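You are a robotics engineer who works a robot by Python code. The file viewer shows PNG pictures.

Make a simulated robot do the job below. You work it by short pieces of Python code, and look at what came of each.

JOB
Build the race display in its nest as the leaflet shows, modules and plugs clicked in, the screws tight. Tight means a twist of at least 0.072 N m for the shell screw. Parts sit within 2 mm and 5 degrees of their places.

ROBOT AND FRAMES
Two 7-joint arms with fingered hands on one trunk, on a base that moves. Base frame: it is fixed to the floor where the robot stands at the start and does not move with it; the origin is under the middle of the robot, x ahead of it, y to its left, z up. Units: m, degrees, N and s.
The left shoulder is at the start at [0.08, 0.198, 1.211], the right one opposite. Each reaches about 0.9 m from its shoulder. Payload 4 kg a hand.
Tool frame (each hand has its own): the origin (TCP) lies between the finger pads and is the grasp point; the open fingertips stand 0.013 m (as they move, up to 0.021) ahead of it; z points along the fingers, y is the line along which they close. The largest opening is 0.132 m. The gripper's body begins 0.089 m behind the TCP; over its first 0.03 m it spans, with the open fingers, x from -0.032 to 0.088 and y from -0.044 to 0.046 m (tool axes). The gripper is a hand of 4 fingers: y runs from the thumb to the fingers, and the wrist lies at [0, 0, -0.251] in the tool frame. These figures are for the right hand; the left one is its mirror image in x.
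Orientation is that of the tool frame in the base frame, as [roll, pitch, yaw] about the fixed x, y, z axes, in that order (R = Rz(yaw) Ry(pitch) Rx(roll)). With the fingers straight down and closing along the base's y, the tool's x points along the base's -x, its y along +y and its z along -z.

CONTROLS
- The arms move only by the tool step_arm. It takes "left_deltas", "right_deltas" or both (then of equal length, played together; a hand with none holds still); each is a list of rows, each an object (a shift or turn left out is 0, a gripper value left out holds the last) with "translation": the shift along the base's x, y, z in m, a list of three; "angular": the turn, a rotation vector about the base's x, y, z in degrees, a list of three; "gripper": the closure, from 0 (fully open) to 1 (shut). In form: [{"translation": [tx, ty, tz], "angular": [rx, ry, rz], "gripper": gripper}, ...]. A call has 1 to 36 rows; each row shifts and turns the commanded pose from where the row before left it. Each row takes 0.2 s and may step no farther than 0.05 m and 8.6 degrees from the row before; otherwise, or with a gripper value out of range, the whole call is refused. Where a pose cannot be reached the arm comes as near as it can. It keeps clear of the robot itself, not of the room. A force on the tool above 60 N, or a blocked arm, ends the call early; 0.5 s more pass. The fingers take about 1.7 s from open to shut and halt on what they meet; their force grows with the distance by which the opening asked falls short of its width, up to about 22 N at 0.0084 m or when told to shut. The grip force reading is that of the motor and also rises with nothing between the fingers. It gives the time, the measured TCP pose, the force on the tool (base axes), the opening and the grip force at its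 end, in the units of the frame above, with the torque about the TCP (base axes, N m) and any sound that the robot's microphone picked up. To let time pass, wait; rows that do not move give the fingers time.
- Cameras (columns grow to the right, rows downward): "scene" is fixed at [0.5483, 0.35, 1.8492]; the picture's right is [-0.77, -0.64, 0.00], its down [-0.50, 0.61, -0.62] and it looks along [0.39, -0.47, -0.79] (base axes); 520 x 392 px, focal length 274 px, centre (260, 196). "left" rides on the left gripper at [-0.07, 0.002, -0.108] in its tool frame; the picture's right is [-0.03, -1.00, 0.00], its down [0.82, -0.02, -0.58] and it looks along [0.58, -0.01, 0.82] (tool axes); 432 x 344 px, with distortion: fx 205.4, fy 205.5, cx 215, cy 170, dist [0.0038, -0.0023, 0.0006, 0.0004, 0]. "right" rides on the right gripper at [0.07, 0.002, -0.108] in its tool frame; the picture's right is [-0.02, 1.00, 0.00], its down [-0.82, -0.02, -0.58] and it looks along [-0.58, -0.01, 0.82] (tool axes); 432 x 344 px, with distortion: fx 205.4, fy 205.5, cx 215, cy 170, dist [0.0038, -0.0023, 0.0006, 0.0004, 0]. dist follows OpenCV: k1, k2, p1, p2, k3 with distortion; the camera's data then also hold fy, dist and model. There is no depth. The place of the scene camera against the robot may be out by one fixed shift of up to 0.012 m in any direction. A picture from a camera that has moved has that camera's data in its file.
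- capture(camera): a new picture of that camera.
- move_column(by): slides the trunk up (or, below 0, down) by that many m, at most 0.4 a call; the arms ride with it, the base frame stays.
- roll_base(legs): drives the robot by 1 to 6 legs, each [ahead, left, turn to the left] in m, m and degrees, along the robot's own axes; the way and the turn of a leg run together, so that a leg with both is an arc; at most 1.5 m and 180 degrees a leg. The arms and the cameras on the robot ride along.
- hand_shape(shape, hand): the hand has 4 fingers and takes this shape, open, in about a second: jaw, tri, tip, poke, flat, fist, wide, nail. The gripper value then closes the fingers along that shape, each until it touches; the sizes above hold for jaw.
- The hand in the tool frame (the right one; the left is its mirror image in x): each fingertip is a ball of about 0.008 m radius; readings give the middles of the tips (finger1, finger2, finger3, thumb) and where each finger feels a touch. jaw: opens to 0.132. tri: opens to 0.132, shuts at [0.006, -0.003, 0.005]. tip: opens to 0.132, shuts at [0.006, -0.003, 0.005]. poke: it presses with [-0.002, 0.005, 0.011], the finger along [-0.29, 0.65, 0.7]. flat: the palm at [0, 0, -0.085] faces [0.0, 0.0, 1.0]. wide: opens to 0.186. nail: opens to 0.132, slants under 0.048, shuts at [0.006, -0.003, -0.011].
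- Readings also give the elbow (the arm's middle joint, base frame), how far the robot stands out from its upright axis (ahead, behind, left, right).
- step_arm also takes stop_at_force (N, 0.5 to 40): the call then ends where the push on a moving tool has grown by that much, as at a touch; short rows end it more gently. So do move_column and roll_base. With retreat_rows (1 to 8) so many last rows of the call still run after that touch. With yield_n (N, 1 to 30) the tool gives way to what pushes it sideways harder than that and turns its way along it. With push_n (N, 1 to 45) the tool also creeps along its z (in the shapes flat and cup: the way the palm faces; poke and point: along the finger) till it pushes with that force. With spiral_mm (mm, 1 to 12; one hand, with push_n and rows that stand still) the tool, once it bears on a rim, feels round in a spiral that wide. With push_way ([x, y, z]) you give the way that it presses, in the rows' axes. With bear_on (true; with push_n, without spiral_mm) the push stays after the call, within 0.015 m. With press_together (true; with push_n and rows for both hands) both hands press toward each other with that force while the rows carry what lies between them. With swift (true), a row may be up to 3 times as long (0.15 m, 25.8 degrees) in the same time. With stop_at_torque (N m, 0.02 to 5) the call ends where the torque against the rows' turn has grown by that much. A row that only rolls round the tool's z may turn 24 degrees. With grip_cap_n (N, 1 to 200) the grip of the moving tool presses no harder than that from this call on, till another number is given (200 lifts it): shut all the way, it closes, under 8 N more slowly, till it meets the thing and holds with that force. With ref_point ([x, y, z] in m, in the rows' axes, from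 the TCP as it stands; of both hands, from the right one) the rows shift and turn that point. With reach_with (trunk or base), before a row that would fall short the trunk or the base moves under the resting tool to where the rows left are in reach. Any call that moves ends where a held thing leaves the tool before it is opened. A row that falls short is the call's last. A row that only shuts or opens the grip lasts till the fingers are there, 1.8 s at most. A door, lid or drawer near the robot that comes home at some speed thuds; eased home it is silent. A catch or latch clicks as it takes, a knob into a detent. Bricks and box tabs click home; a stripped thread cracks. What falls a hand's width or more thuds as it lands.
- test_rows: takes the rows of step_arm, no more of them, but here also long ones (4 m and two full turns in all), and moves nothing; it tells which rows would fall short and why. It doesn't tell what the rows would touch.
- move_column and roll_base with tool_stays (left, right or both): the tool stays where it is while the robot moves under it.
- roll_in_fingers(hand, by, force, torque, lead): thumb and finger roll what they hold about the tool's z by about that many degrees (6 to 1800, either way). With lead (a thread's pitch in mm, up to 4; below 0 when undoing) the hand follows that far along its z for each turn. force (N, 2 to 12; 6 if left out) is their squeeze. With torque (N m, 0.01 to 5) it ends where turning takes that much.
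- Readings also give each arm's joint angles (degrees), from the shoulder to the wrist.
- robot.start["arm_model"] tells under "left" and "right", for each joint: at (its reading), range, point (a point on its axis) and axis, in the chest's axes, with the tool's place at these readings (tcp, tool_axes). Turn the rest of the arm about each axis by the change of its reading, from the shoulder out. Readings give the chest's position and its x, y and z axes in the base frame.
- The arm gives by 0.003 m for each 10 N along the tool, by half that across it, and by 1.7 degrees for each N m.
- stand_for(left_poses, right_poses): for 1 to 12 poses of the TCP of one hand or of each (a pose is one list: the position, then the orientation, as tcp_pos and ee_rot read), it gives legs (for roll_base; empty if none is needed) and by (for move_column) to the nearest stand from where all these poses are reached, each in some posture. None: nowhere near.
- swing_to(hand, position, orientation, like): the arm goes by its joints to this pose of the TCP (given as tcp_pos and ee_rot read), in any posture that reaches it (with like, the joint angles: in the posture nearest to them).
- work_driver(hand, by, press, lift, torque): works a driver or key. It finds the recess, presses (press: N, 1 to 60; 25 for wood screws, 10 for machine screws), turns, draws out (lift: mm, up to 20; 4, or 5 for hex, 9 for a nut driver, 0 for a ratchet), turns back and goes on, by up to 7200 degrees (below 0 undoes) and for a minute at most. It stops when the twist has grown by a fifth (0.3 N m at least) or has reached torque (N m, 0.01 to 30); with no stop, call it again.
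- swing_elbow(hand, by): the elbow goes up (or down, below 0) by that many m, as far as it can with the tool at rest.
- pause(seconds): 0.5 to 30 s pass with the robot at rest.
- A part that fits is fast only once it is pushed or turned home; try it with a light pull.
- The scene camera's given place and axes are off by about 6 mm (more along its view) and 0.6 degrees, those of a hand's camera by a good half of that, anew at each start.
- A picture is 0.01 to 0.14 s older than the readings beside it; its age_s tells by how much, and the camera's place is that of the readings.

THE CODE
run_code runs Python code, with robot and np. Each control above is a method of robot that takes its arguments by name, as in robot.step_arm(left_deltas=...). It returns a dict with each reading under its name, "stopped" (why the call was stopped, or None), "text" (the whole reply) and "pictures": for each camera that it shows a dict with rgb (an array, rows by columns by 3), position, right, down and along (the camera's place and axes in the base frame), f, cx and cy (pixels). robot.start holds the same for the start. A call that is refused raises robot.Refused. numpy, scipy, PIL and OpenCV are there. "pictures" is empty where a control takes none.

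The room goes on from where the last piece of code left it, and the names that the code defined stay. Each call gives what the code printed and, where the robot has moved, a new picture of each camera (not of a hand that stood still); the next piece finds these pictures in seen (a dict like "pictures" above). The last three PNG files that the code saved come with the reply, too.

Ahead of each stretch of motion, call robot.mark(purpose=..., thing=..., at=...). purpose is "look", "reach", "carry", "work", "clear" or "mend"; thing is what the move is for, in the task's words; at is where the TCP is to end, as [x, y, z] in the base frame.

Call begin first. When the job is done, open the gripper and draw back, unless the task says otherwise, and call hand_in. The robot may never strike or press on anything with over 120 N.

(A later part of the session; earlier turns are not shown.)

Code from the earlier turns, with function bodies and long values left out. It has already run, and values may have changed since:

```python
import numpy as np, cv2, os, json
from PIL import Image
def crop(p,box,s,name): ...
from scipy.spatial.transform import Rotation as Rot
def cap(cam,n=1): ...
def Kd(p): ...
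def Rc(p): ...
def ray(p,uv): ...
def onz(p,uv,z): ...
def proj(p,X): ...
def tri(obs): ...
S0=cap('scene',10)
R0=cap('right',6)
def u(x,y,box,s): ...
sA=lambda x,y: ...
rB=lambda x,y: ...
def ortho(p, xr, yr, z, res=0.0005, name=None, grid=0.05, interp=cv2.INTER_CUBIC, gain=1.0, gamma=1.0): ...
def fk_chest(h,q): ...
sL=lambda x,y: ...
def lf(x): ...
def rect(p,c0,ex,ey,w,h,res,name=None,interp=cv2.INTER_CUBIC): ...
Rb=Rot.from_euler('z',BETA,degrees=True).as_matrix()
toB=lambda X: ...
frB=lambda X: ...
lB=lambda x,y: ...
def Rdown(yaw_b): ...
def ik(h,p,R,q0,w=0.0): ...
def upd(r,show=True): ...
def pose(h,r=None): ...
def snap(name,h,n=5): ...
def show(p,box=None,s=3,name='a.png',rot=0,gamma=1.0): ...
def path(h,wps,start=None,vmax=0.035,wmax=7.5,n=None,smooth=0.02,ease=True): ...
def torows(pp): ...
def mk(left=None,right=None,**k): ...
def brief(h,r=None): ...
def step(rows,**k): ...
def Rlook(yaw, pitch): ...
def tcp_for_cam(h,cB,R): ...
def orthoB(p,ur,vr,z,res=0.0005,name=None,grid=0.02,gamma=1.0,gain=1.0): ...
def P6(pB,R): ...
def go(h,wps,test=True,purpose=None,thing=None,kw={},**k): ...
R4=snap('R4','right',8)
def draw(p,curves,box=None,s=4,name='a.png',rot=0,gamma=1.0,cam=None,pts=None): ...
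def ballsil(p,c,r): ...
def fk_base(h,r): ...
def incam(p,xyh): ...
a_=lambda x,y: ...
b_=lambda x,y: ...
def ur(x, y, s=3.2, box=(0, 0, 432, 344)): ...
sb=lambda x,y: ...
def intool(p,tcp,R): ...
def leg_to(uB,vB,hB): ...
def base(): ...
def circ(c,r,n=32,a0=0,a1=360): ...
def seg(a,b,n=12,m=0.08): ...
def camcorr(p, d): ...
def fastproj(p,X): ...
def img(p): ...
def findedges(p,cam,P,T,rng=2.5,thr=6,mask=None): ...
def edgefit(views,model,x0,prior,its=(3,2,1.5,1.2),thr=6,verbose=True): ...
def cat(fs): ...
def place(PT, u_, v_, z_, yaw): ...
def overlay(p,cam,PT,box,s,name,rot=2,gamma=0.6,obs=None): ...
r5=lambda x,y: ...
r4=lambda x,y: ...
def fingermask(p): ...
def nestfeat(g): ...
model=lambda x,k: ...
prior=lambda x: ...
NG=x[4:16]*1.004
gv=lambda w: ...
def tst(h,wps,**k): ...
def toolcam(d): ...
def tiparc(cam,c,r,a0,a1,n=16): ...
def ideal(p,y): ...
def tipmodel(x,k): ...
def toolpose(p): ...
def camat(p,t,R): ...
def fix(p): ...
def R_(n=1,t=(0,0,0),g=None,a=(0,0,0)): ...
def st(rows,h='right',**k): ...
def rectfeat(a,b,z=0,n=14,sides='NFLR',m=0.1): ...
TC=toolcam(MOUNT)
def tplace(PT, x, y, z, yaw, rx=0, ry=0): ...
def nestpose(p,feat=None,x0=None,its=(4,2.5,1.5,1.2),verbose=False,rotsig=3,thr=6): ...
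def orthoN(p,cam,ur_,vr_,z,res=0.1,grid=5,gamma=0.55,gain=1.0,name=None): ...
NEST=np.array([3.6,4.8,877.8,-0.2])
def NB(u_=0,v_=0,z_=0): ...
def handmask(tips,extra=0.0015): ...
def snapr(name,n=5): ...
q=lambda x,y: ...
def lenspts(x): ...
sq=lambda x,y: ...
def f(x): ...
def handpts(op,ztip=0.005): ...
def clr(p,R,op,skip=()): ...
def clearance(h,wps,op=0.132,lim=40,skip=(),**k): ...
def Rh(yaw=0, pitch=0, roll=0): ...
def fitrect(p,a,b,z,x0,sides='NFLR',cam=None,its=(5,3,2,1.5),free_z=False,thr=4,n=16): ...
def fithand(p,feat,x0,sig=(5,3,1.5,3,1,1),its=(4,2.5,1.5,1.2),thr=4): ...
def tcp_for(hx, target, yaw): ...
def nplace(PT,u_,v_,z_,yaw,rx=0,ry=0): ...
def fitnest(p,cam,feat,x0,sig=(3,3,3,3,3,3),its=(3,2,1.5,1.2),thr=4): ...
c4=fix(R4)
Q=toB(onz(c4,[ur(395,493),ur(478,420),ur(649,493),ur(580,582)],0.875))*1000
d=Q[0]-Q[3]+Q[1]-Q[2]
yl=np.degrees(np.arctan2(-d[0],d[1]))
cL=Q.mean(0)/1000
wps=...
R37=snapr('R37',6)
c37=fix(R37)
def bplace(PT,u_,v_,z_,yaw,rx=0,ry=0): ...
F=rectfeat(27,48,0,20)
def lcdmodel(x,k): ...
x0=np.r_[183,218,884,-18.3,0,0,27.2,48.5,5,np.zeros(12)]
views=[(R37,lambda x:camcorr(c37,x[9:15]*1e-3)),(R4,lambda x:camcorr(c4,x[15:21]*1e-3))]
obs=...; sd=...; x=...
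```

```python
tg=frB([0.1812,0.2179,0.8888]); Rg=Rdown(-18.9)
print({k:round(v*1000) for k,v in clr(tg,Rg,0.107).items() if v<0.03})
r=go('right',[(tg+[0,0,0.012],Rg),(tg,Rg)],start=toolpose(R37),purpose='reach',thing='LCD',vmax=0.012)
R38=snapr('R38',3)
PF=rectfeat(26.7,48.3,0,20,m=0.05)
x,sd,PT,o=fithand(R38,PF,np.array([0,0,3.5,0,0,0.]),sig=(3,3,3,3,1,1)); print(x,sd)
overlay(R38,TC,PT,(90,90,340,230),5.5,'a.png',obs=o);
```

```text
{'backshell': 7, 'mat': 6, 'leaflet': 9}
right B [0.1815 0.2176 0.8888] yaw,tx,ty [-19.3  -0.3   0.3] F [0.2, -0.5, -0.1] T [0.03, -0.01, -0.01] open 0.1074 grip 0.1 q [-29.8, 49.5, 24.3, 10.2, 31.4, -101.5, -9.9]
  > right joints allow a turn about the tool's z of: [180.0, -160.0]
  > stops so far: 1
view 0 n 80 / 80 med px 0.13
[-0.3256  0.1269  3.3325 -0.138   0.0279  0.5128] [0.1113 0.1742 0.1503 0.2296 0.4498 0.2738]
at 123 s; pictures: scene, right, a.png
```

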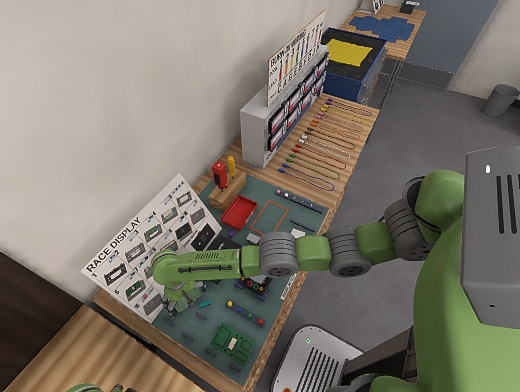

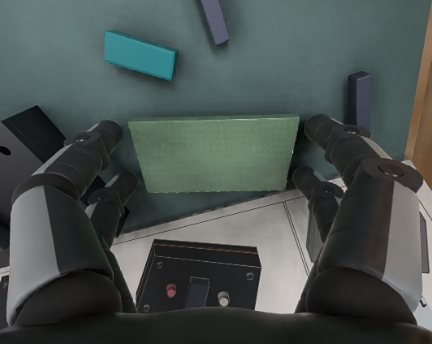

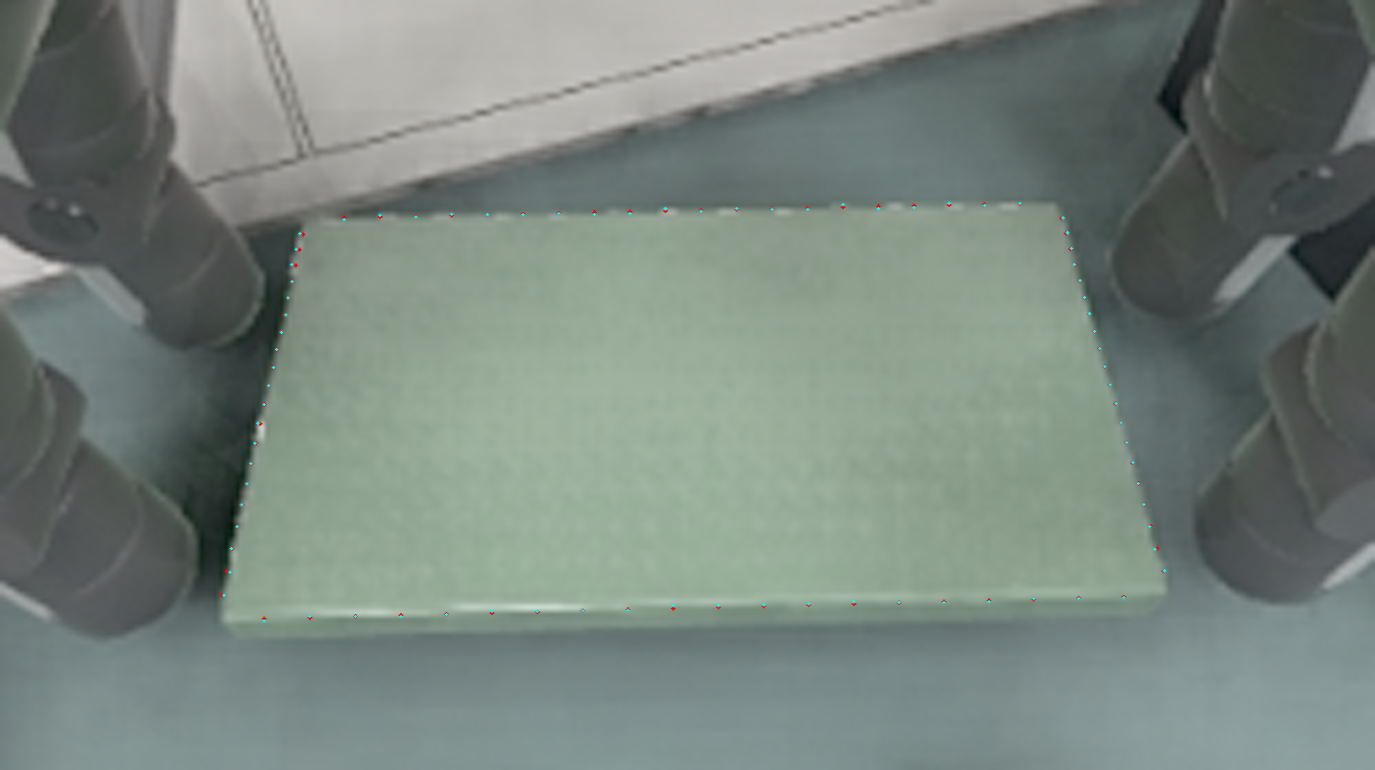

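```python
r=st(R_(1,g=1.0)+R_(2),grip_cap_n=8)
assert r['right_opening']>0.088
t,R=tcp_for([0,0,3.3,0],NB(0,0,33),NEST[3]); p0,R0_=pose('right')
wps=[(p0+Rb@[-0.008,0,0.035],None),(frB([0.10,0.17,0.935]),Rdown(-10)),(t+Rb@[0.008,0.02,0.022],R),(t+[0,0,0.012],R),(t,R)]
print(clearance('right',wps,0.095,vmax=0.025))
r=go('right',wps,purpose='carry',thing='LCD',vmax=0.025,smooth=0.015); print(r['right_fingertips'])
def measure(name,feat,hx0,nfeat=None,sig=(3,3,2,3,1.5,1.5),box=(50,40,380,260),s=4.3,n=8,hits=(4,2.5,1.5,1.2),extra=None):
    p=snapr(name,n)
    hx,sd,HP,ho=fithand(p,feat,np.array(hx0,float),sig=sig,its=hits); print('in hand',hx,sd)
    m=p['mask'].copy().astype(np.uint8); hull=cv2.convexHull(np.round(fastproj(TC,HP[0] if extra is None else np.r_[HP[0],tplace(extra,*hx)[0]])).astype(np.int32))
    mm=np.zeros_like(m); cv2.fillPoly(mm,[hull],1); mm=cv2.dilate(mm,np.ones((9,9),np.uint8))
    q=dict(p,mask=(m|mm)>0); c,x,sd,o,PT=nestpose(q,nfeat,verbose=True); print('cam corr',Rb.T@x[:3],Rb.T@x[3:],sd)
    Rt=Rc(c).T@Rc(TC); tt=c['position']-Rt@TC['position']; p['ntool']=(tt,Rt); p['ncam']=c; p['hx']=hx
    print('part in nest',part_in_nest(tt,Rt,hx))
    a=overlay(p,c,PT,box,s,None,obs=o); b=overlay(p,TC,HP,box,s,None,obs=ho)
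    Image.fromarray(np.where(np.abs(b.astype(int)-draw(p,[],box,s,None,2,0.6)).sum(2,keepdims=True)>0,b,a)).save('a.png')
    return p
def part_in_nest(tt,Rt,hx):
    M=Rt@np.diag([-1.,1,-1])@Rot.from_euler('xyz',[hx[4],hx[5],hx[3]],degrees=True).as_matrix()
    RN=Rb@Rot.from_euler('z',NEST[3],degrees=True).as_matrix()
    e=Rot.from_matrix(RN.T@M).as_euler('xyz',degrees=True)
    return np.r_[(tt+Rt@(hx[:3]/1000)-NB())@RN*1000,e[2],e[0],e[1]].round(2)
def tool_for(hx,u_,v_,z_,yaw,level=True):
    RN=Rb@Rot.from_euler('z',NEST[3]+yaw,degrees=True).as_matrix()
    Mh=np.diag([-1.,1,-1])@Rot.from_euler('xyz',[hx[4]*level,hx[5]*level,hx[3]],degrees=True).as_matrix()
    Rt=RN@Mh.T; return NB(u_,v_,z_)-Rt@(hx[:3]/1000),Rt
R39=measure('R39',PF,[0,0,3.3,0,0,0])
```

```text
right B [0.1818 0.2176 0.8893] yaw,tx,ty [-19.2  -0.3   0.2] F [0.0, -0.4, -0.7] T [0.0, -0.02, -0.03] open 0.0941 grip 7.8 q [-29.8, 49.3, 24.5, 10.3, 31.4, -101.5, -9.9]
  > left_mean force: [0.1, 0.05, -0.09]
  > right_mean force: [0.14, 0.17, 0.04]
  > right_touch: [[0.0186, 0.0479, 0.0046], [-0.0184, 0.0487, 0.0055], [-0.0175, -0.0499, 0.006], [0.0184, -0.0502, 0.0062]]
  > right joints allow a turn about the tool's z of: [180.0, -160.0]
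  > stops so far: 1
  tips [[0.0172, 0.0537, 0.0052], [-0.0184, 0.0543, 0.0051], [-0.0174, -0.0565, 0.0051], [0.0177, -0.0563, 0.0056]]
{'backshell': 11, 'mat': 8, 'leaflet': 11}
right B [0.0039 0.0047 0.914 ] yaw,tx,ty [-0.3  0.2  0.1] F [-0.4, 0.4, -0.8] T [0.01, -0.02, -0.01] open 0.0934 grip 8.0 q [-13.5, -36.4, 84.6, 57.7, 50.0, -134.1, -26.8]
  > right_touch: [[0.0176, 0.0476, 0.0051], [-0.0184, 0.0487, 0.0047], [-0.0177, -0.0498, 0.0065], [0.0183, -0.0504, 0.006]]
  > right joints allow a turn about the tool's z of: [200.0, -170.0]
  > stops so far: 1
[[0.0172, 0.0537, 0.0052], [-0.0184, 0.0543, 0.0051], [-0.0182, -0.0554, 0.0052], [0.0177, -0.0563, 0.0056]]
view 0 n 50 / 80 med px 0.14
in hand [ 1.4917 -1.2236  3.3698  0.3142  1.1244 -2.4808] [0.1612 0.2683 0.2831 0.3334 0.6722 0.4201]
view 0 n 114 / 304 med px 0.19
cam corr [-0.3896  0.0602  0.0831] [ 0.1029 -0.5649 -0.4026] [0.2473 0.3551 0.1202 1.9657 1.8302 0.995 ]
part in nest [-1.32 -1.22 33.13  0.16  1.31 -2.49]
at 129 s; pictures: scene, right, a.png
```

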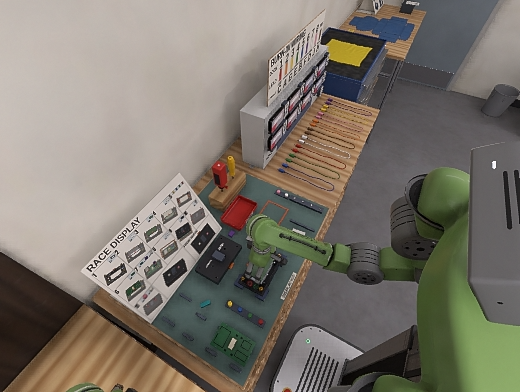

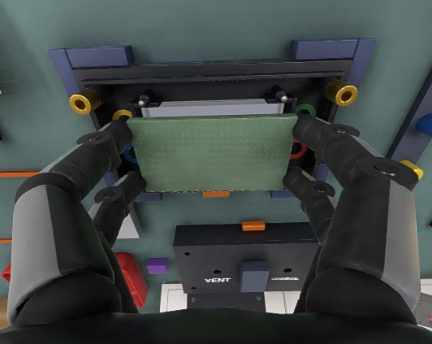

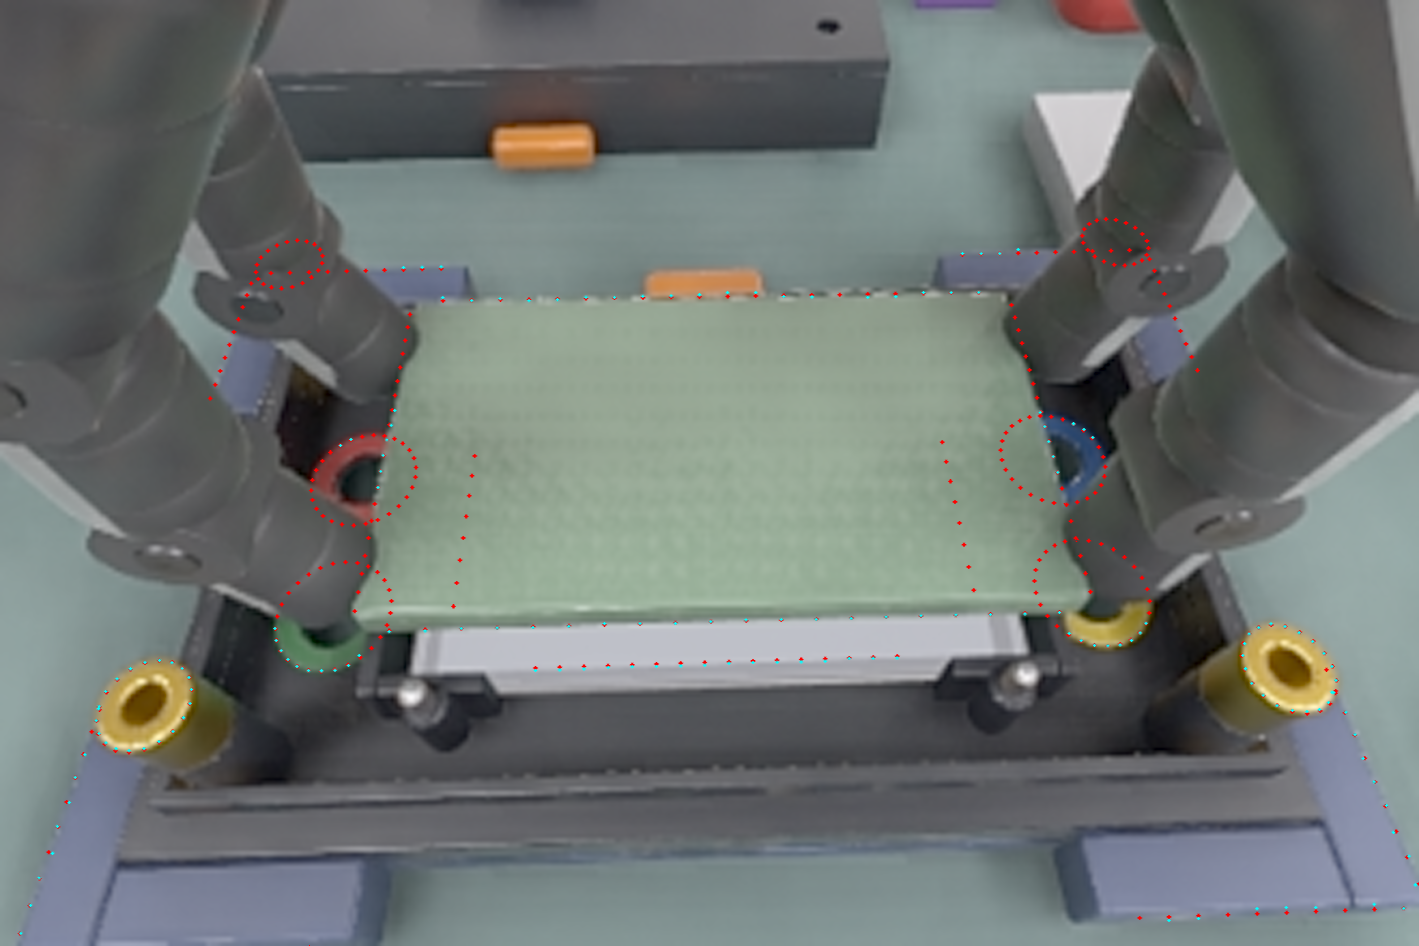

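```python
def platefeat(a,b,t_): return cat([rectfeat(a,b,0,20,'FLRN',m=0.05),rectfeat(a,b,-t_,20,'N',m=0.05)])
for p in (R38,R39):
    x0=np.array([-0.3,0.1 if p is R38 else -1.2,3.3,0,0,0,5.5,26.7,48.3])
    x,sd,obs=edgefit([(dict(p,mask=handmask(p['tips'],-0.0005)),lambda x:TC)],lambda x,k:tplace(platefeat(x[7],x[8],x[6]),*x[:6]),x0,lambda x:(x-x0)/np.array([3,3,2,3,1,1,2,.3,.1]),its=(1.5,1.2,1.2),thr=3); print(x,sd)
overlay(R39,TC,tplace(platefeat(x[7],x[8],x[6]),*x[:6]),(110,100,320,205),6.5,'a.png',obs=obs[0])
hx=x[:6]; print(part_in_nest(*R39['ntool'],hx))
```

```text
view 0 n 100 / 100 med px 0.14
[-0.2524  0.111   3.3156 -0.0933  0.0877  0.1018  5.3107 26.537  48.31  ] [0.1922 0.1731 0.2678 0.2072 0.4472 0.4913 0.3488 0.1659 0.0981]
view 0 n 77 / 100 med px 0.17
[-0.0426 -1.0122  3.6992  0.1462  0.7262  0.3185  5.1881 26.6661 48.3003] [0.2226 0.2308 0.3182 0.2862 0.5838 0.6871 0.3728 0.2103 0.0985]
[ 0.21 -1.01 32.8   0.    0.91  0.31]
at 129 s; pictures: a.png
```

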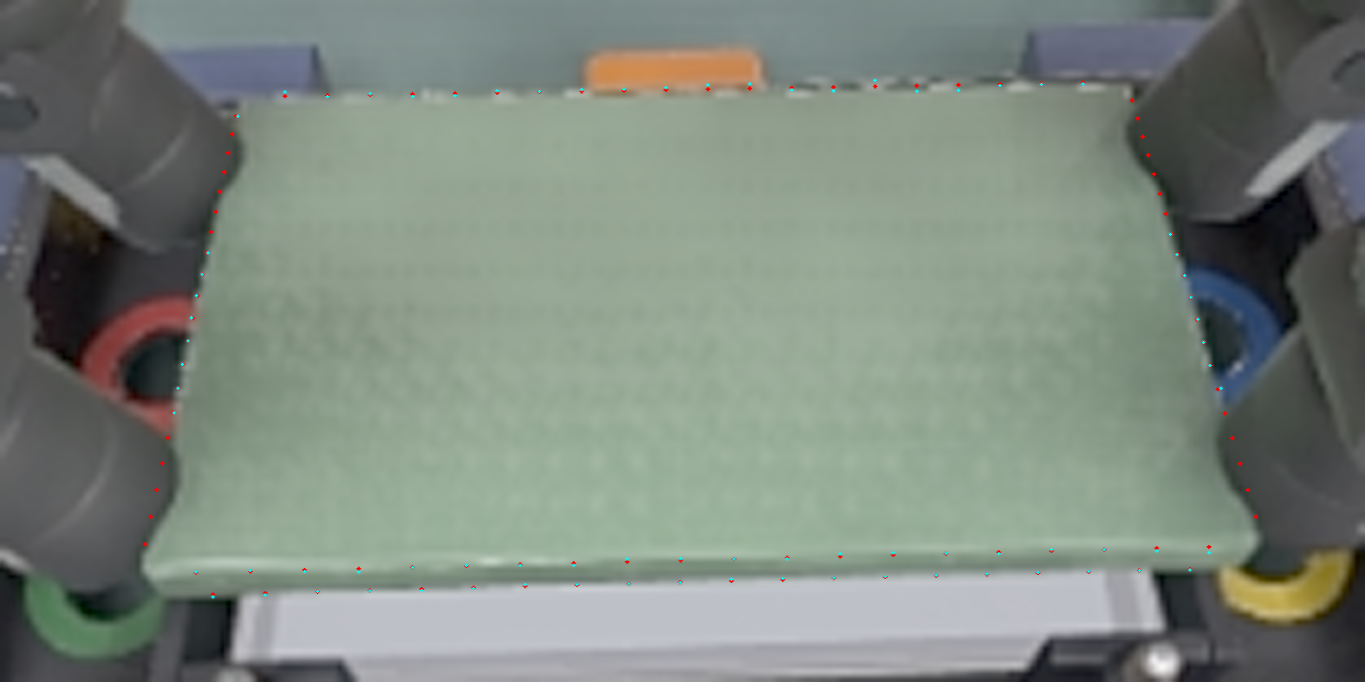

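```python
t,R=tool_for(hx,0,0,24.0,0,level=False)
r=go('right',[(t,R)],start=R39['ntool'],purpose='carry',thing='LCD',vmax=0.004,kw=dict(stop_at_force=2))
R40=measure('R40',platefeat(26.6,48.3,5.2),hx,sig=(1,1,1,1,.7,.7),hits=(1.5,1.2,1.2))
```

```text
right B [0.002  0.0051 0.9058] yaw,tx,ty [-0.3  0.2  0.1] F [0.2, -0.2, -0.6] T [0.02, 0.02, -0.02] open 0.0934 grip 8.4 q [-13.8, -36.1, 82.9, 58.2, 48.8, -132.5, -27.7]
  > right_touch: [[0.0177, 0.0476, 0.0051], [-0.0182, 0.0486, 0.005], [-0.0182, -0.05, 0.0059], [0.0178, -0.05, 0.0057]]
  > right joints allow a turn about the tool's z of: [200.0, -170.0]
  > stops so far: 1
view 0 n 71 / 100 med px 0.13
in hand [-0.1103 -0.9547  3.9492  0.1807  0.6749  0.2086] [0.1474 0.2177 0.2805 0.2498 0.4729 0.3326]
view 0 n 98 / 304 med px 0.16
cam corr [ 0.2785  0.394  -1.0493] [ 0.7289 -1.4804 -1.0171] [0.2252 0.3268 0.1067 1.8214 1.8011 0.9593]
part in nest [-0.43  0.54 23.69  0.06  0.92  0.14]
at 130 s; pictures: scene, right, a.png
```

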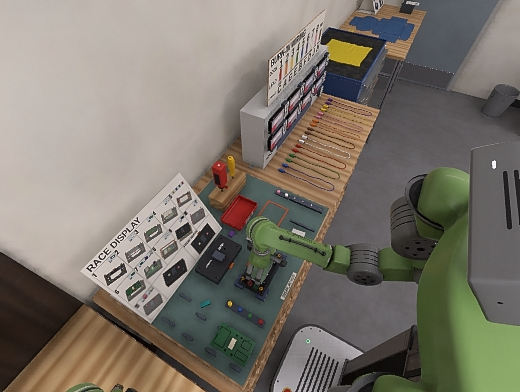

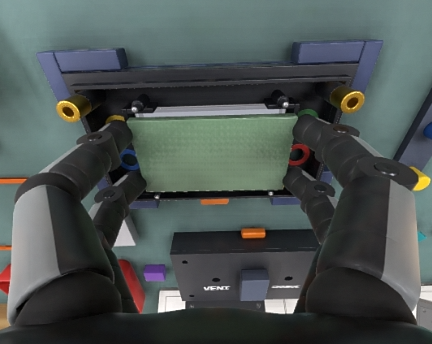

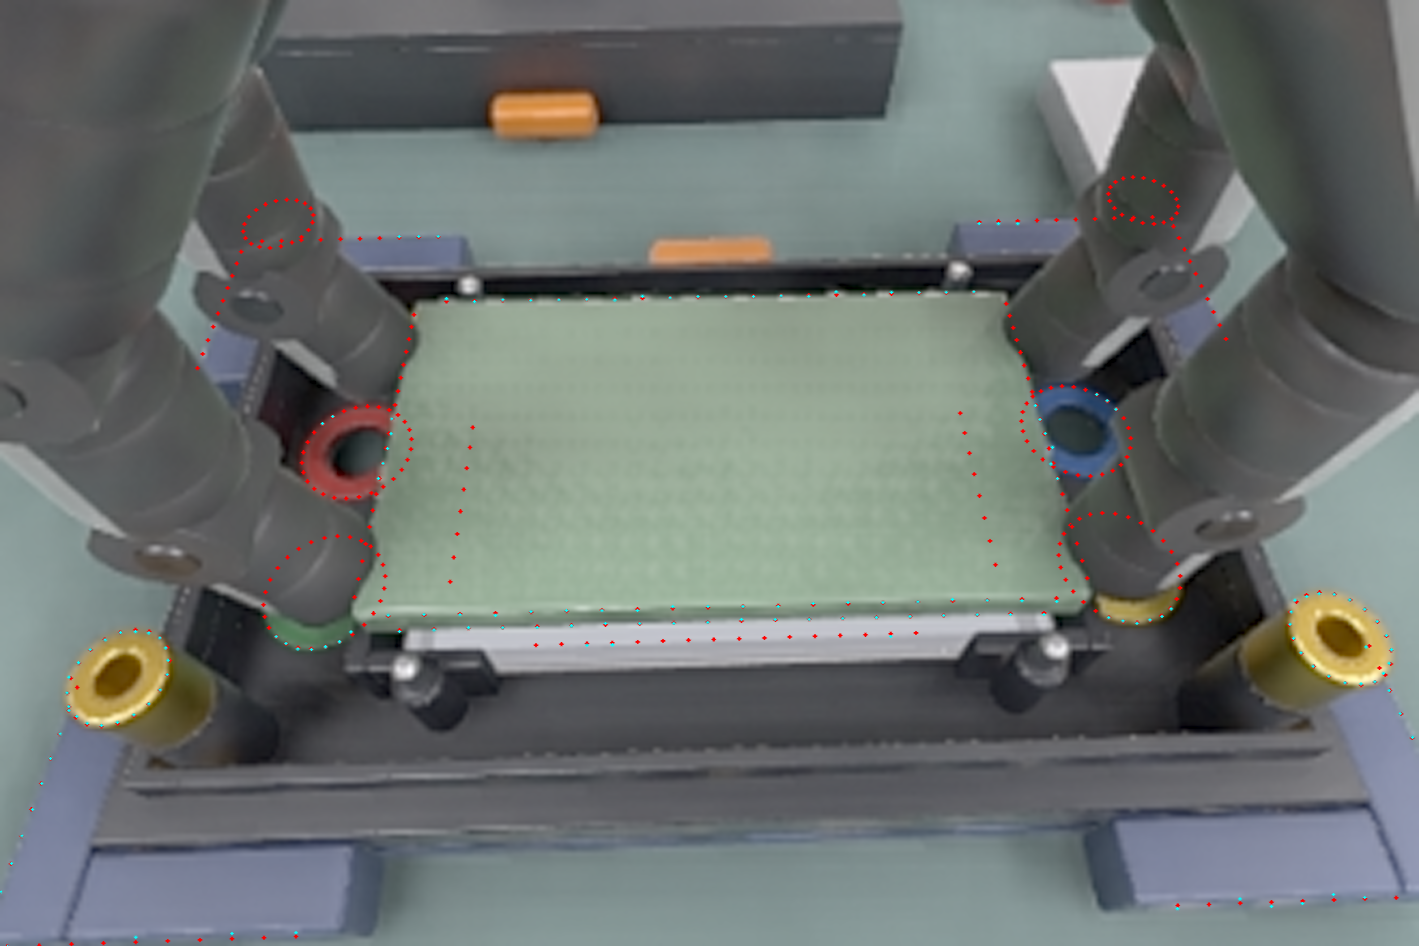

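```python
r=st(R_(1,(0.0004,-0.0007,-0.0012))+R_(1),stop_at_force=2)
R41=measure('R41',platefeat(26.6,48.3,5.2),hx,sig=(1,1,1,1,.7,.7),hits=(1.5,1.2,1.2),n=4)
e=part_in_nest(*R41['ntool'],R41['hx'])
if abs(e[0])<0.6 and -0.8<e[1]<0.4:
    robot.mark(purpose='clear',thing='LCD',at=[float(v) for v in pose('right')[0]])
    r=st(R_(1,g=gv(0.104))+R_(1))
    R42=snapr('R42',5); show(R42,(50,40,380,260),4.3,'b.png',2,0.6)
```

```text
right B [0.0031 0.0053 0.9037] yaw,tx,ty [-0.3  0.1  0.1] F [-0.2, 0.2, -0.3] T [-0.01, 0.01, 0.0] open 0.0933 grip 7.6 q [-13.7, -35.9, 82.7, 58.0, 48.7, -132.4, -27.9]
  > right_touch: [[0.0176, 0.0485, 0.0052], [-0.0179, 0.0472, 0.0047], [-0.0184, -0.0497, 0.0059], [0.0183, -0.0496, 0.0057]]
  > right joints allow a turn about the tool's z of: [200.0, -170.0]
  > stops so far: 1
  tips [[0.0172, 0.0537, 0.0052], [-0.0184, 0.0543, 0.0051], [-0.0182, -0.0554, 0.0052], [0.0177, -0.0563, 0.0056]]
view 0 n 71 / 100 med px 0.14
in hand [-0.1413 -1.0316  3.9946  0.1364  0.6328  0.2059] [0.1442 0.2107 0.2715 0.256  0.4724 0.3276]
view 0 n 106 / 304 med px 0.20
cam corr [-0.0194  0.1379 -0.3455] [ 1.4137 -1.3739 -1.0323] [0.2211 0.3286 0.1078 1.8389 1.7476 0.9817]
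part in nest [ 0.24 -0.03 22.8   0.    0.81  0.13]
right B [0.0032 0.0053 0.9037] yaw,tx,ty [-0.3  0.2  0.1] F [0.5, 0.6, 0.6] T [0.0, -0.03, -0.03] open 0.1046 grip 0.0 q [-13.6, -35.9, 82.7, 58.1, 48.7, -132.3, -27.9]
  > left_mean force: [0.1, 0.06, 0.17]
  > right_mean force: [-0.14, -0.12, -0.32]
  > right joints allow a turn about the tool's z of: [200.0, -170.0]
  > stops so far: 1
  tips [[0.0176, 0.0588, 0.0064], [-0.0174, 0.0584, 0.0054], [-0.0178, -0.0607, 0.0054], [0.0187, -0.0596, 0.006]]
at 132 s; pictures: scene, right, a.png, b.png
```

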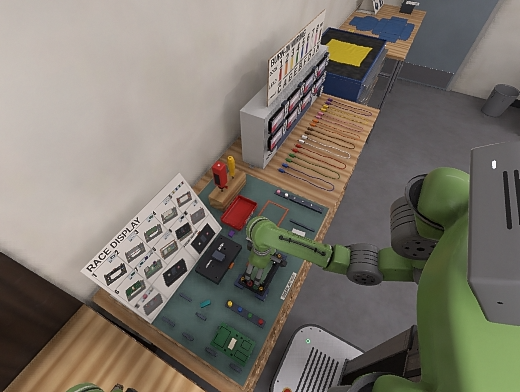

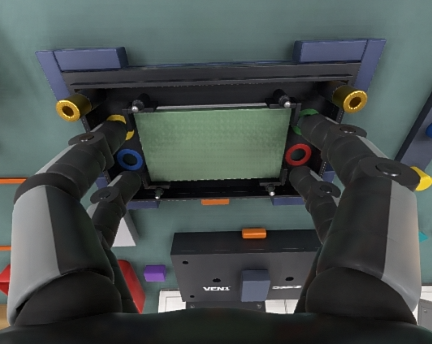

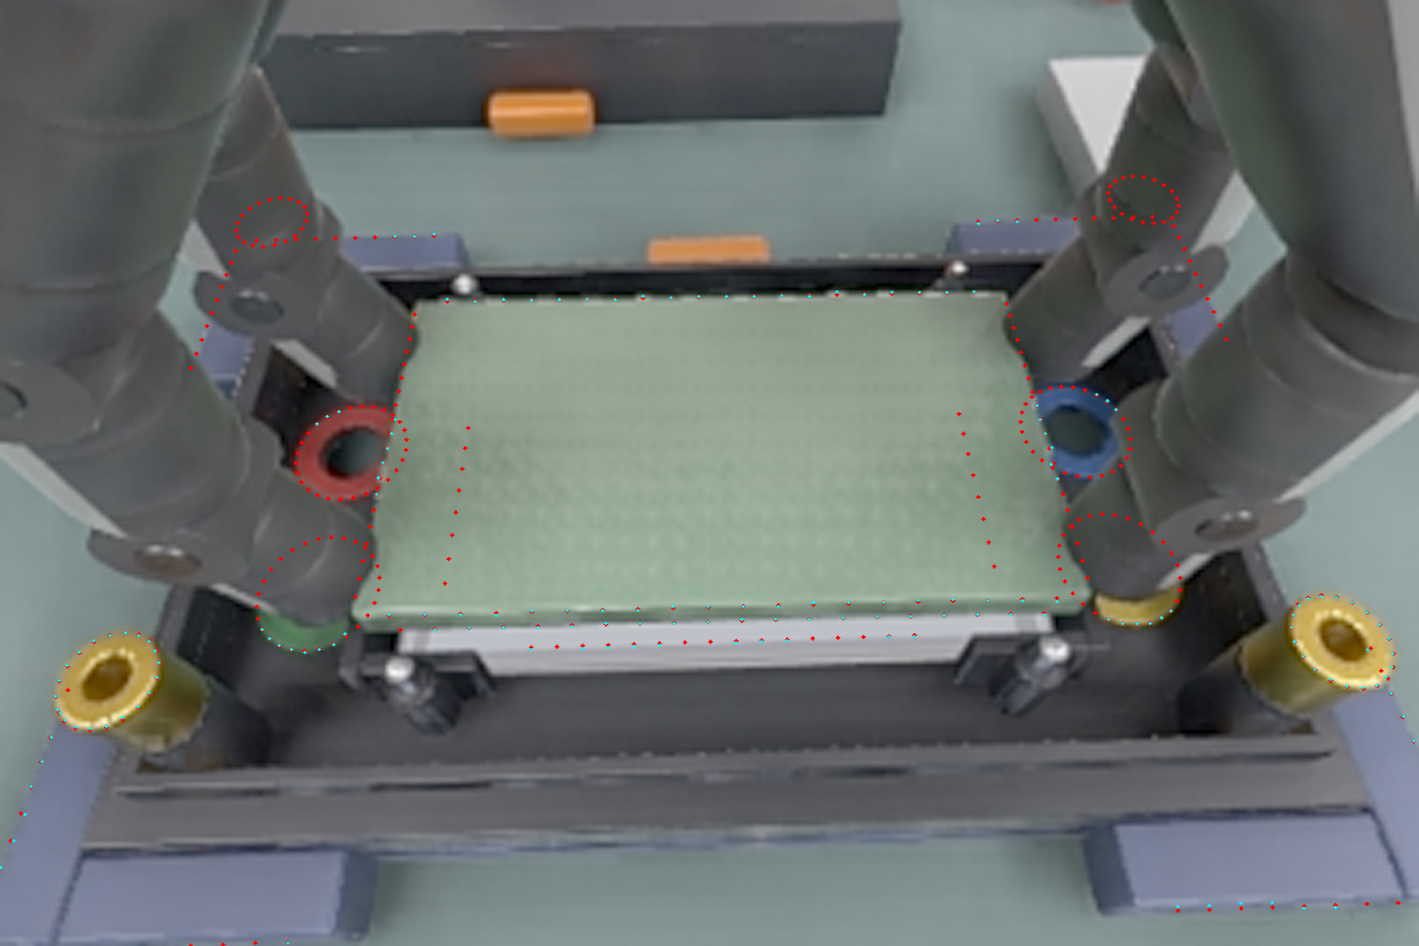

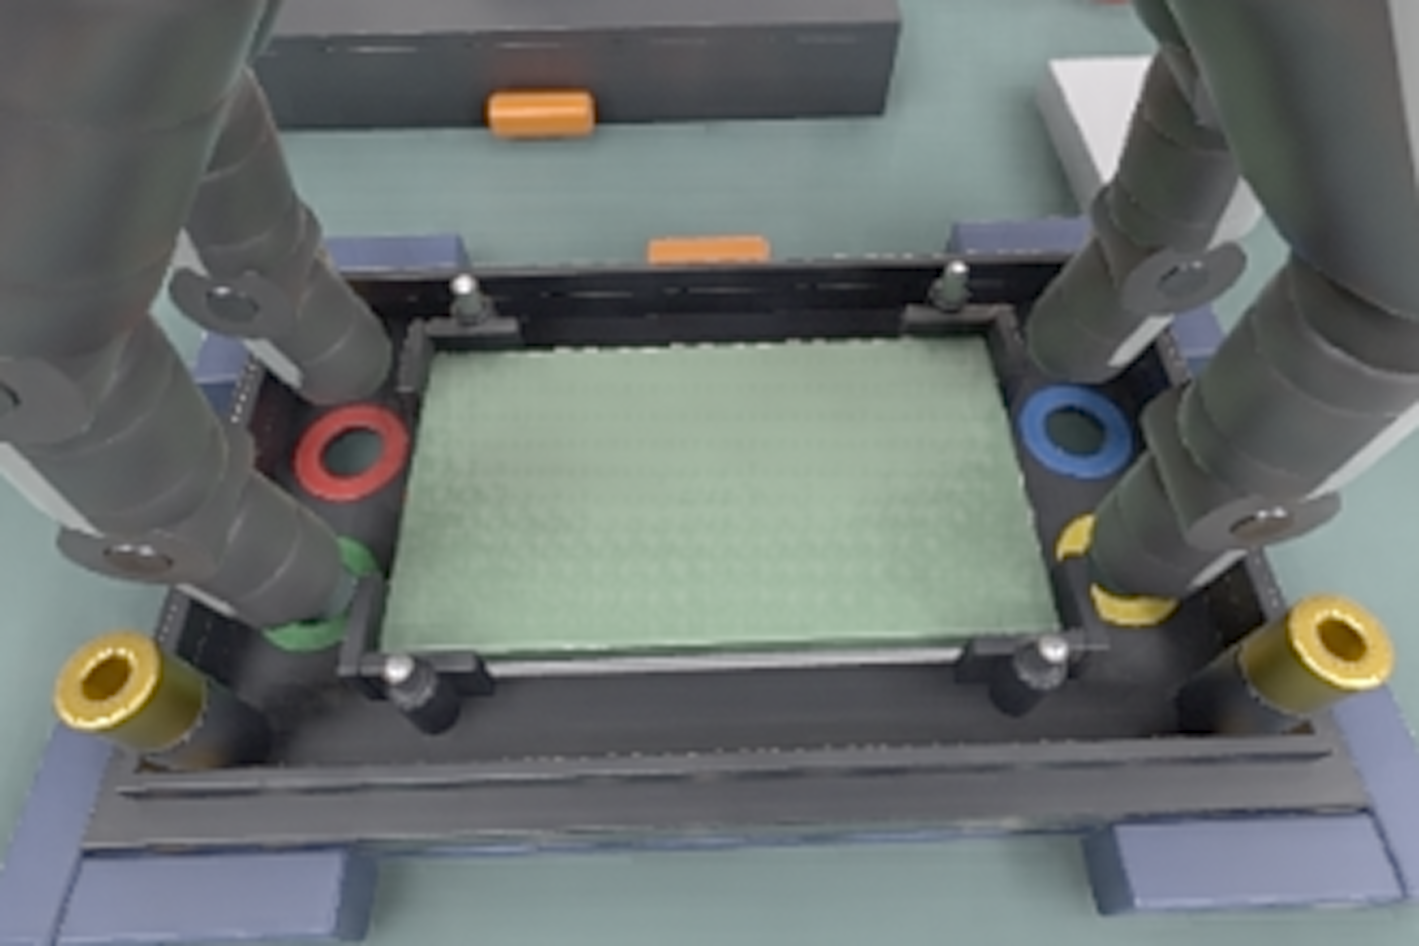

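```python
def nestfeat2(rings=True,posts=True,blocks=True):
    ru,rv,rr,pu,pv,pr,pz,nu,nv,nz,wu,wv=NG; F=[]
    for su in(-1,1):
        for sv in(-1,1):
            if rings: F.append(circ([su*ru,sv*rv,0],rr,28))
            if posts: F.append(circ([su*pu,sv*pv,pz],pr,24))
            if blocks: F+= [seg([su*nu,sv*52,nz],[su*nu,sv*nv,nz],12),seg([su*26,sv*nv,nz],[su*nu,sv*nv,nz],12)]
    return cat(F)
c,x,sd,o,PT=nestpose(R42,nestfeat2())
x,sd,PT,o=fitnest(R42,c,cat([rectfeat(26.6,48.3,0,20,'FLR',m=0.2),rectfeat(26.6,48.3,-5.2,20,'N',m=0.2)]),[0,0,8.2,0,0,0],its=(2,1.5,1.2)); print('LCD',x,sd)
c0=fix(dict(R0,tcp=pose('right',robot.start)[0],R=pose('right',robot.start)[1]))
Q=toB(onz(S0,[sA(1062,408),sA(1008,398),sA(973,482),sA(1033,497)],0.885))*1000; print(Q,Q.mean(0))
cB_=Q.mean(0)/1000
robot.mark(purpose='reach',thing='backlight',at=[float(v) for v in frB([cB_[0],cB_[1],0.888])])
r=upd(robot.move_column(by=0.06)); base()
r=go('right',[(frB([-0.035,-0.12,0.955]),Rdown(3),gv(0.108)),(frB([cB_[0],cB_[1],0.925]),Rdown(5))])
R43=snapr('R43',6); show(R43,None,3.2,'a.png',2,0.8)
```

```text
view 0 n 80 / 80 med px 0.12
LCD [-0.6086  0.5129 10.7488 -0.0253 -0.4265 -0.0017] [0.1078 0.2711 0.1769 0.3341 0.8009 0.4122]
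[[ -81.4733 -231.5997  885.    ]
 [ -34.3271 -217.8718  885.    ]
 [ -42.6046 -125.995   885.    ]
 [ -93.9636 -137.7069  885.    ]] [ -63.0921 -178.2933  885.    ]
base B [-0.4191  0.1203] head -0.7 R shoulder [-0.3425 -0.0743  1.3947]
STOPPED: stopped in row 7 (right hand): the arm was blocked (upper arm on the robot's body); the commanded pose is now the measured one
right B [-0.0373 -0.1198  0.9503] yaw,tx,ty [ 4.2  0.3 -0.1] F [0.2, 0.0, -0.9] T [-0.04, 0.01, -0.03] open 0.1074 grip 0.0 q [8.3, -45.4, 78.1, 72.5, 49.5, -133.0, -53.8]
  > right joints allow a turn about the tool's z of: [10.0, -140.0]
  > the right upper arm leant on something, up to 133 N
  > hardest press of base, trunk or arm so far: 128 N
  > stops so far: 2
  > stopped in row 7 (right hand): the arm was blocked (upper arm on the robot's body); the commanded pose is now the measured one
at 136 s; hardest press of base, trunk or arm so far: 128 N; pictures: scene, right, left, a.png
```

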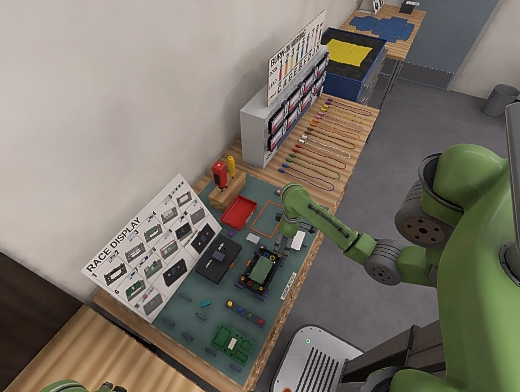

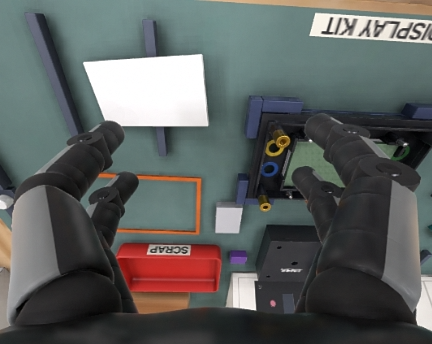

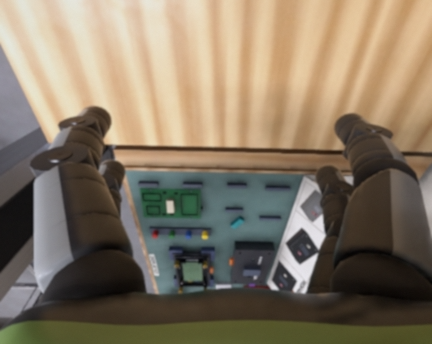

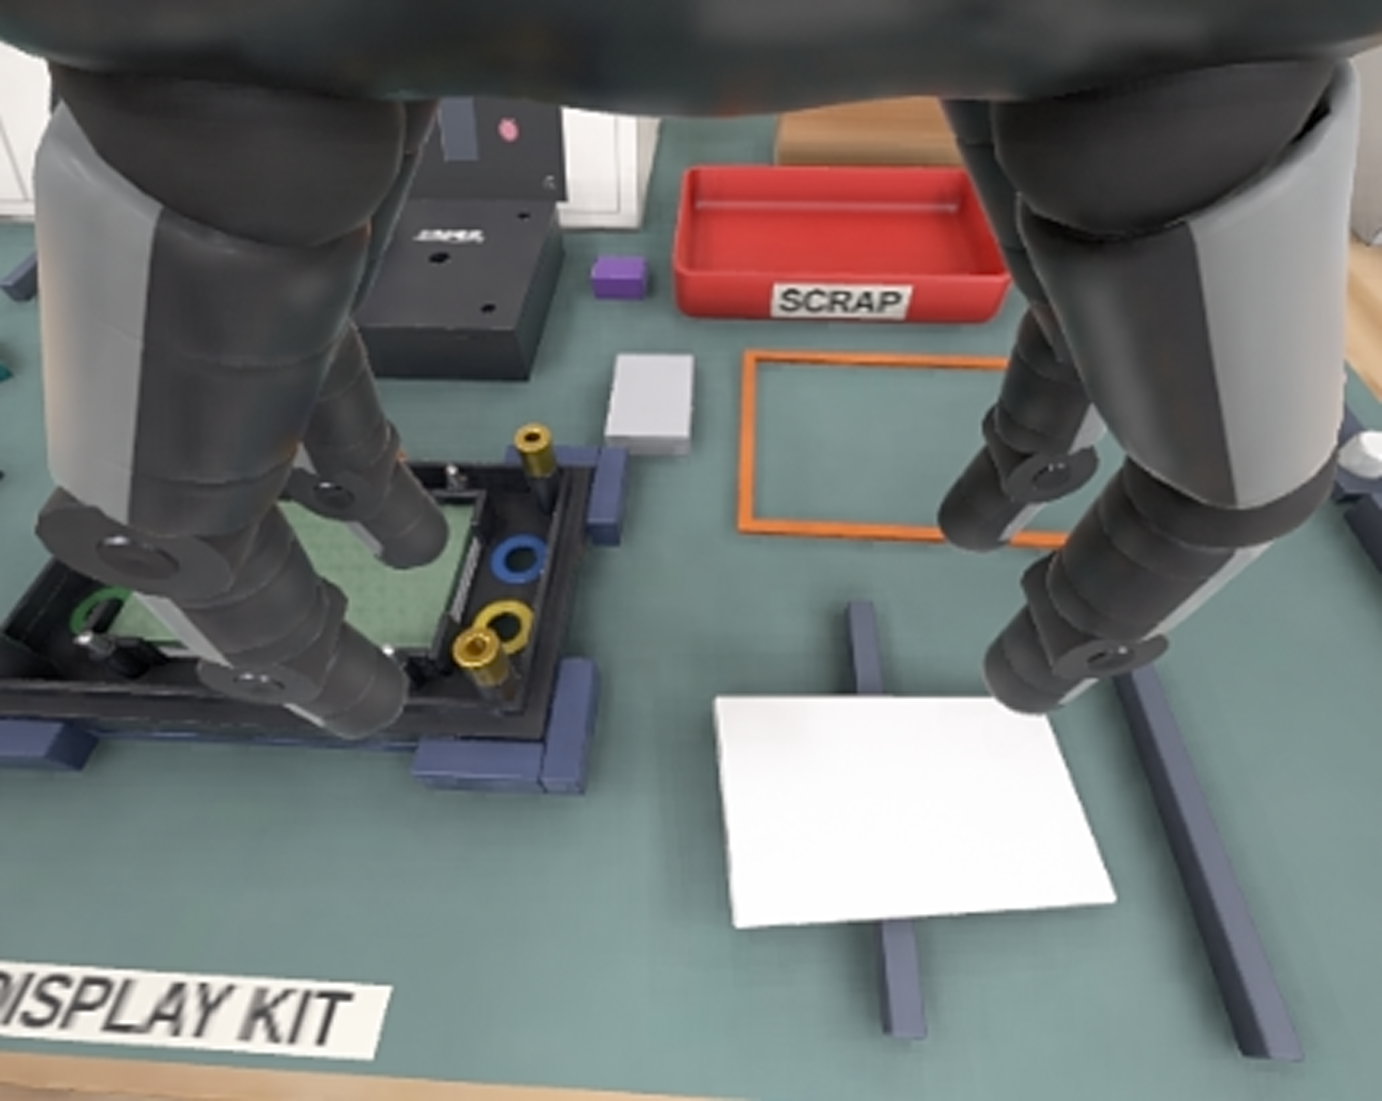

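```python
robot.mark(purpose='mend',thing='backlight',at=[float(v) for v in pose('right')[0]])
lg=leg_to(-0.490,0.165,0); print(lg)
r=upd(robot.roll_base(legs=[lg],tool_stays='right')); base(); brief('right'); print([l for l in r['text'].split('\n') if not l.startswith(('left_','right_'))])
R44=snapr('R44',6)
c44=fix(R44); show(R43,(255,105,315,215),10,'a.png',2,0.6)
```

```text
[-0.07119876805104629, 0.04423428940579205, 0.6999999999999993]
base B [-0.4206  0.1202] head -0.3 R shoulder [-0.3447 -0.0748  1.3967]
right B [-0.039  -0.1191  0.9504] yaw,tx,ty [4.4 0.4 0.1] F [-0.3, 0.4, 0.6] T [0.0, 0.0, -0.04] open 0.1074 grip 0.0 q [8.4, -45.2, 78.1, 72.2, 49.5, -133.1, -54.0]
['time: 136.6', 'the right upper arm leant on something, up to 46 N', 'trunk travel left (down, up): [-0.805, 0.035]', 'robot x, y, heading: [0.3741, 0.067, 10.8]', 'stands out: [0.562, 0.275, 0.492, 0.316]', 'chest position: [0.3745, 0.07, 1.3966]', 'chest axes: [[0.9827, 0.1854, -0.0012], [-0.1854, 0.9827, -0.0009], [0.001, 0.0011, 1.0]]', 'hardest press of base, trunk or arm so far: 128 N', 'stops so far: 2', 'cut short: leg 1']
at 137 s; hardest press of base, trunk or arm so far: 128 N; pictures: scene, a.png
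```

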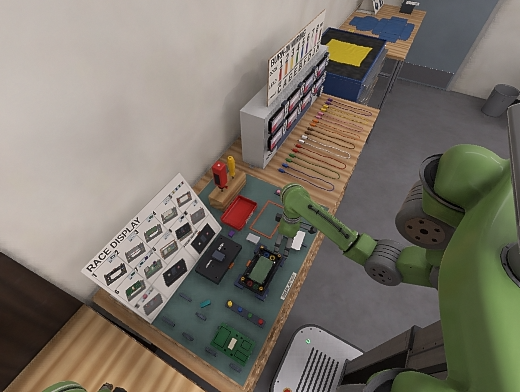

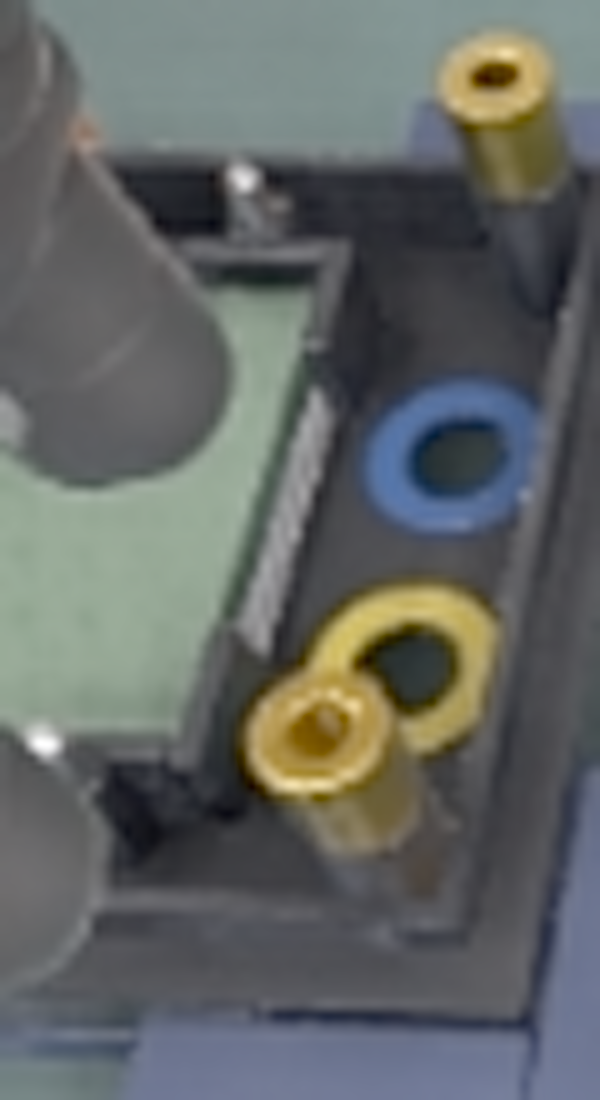

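```python
p0,R0_=pose('right')
r=go('right',[(p0+Rb@[0.065,-0.03,0.0],None)],purpose='mend',thing='backlight',vmax=0.02)
if not r['stopped'] and r['right_joint angles'][1]>-38:
    lg=leg_to(-0.488,0.16,0); print(lg)
    r=upd(robot.roll_base(legs=[lg])); base(); brief('right'); print([l for l in r['text'].split('\n') if not l.startswith(('left_','right_'))])
```

```text
STOPPED: stopped in row 2 (right hand): the arm was blocked (upper arm on the robot's body); the commanded pose is now the measured one
right B [-0.0383 -0.1183  0.9511] yaw,tx,ty [4.4 0.4 0.1] F [0.0, 0.0, 1.2] T [0.0, 0.01, 0.0] open 0.1074 grip 0.1 q [8.3, -44.8, 78.1, 71.9, 49.4, -133.0, -54.0]
  > right joints allow a turn about the tool's z of: [20.0, -140.0]
  > the right upper arm leant on something, up to 46 N
  > hardest press of base, trunk or arm so far: 128 N
  > stops so far: 3
  > stopped in row 2 (right hand): the arm was blocked (upper arm on the robot's body); the commanded pose is now the measured one
at 137 s; hardest press of base, trunk or arm so far: 128 N; pictures: scene
```

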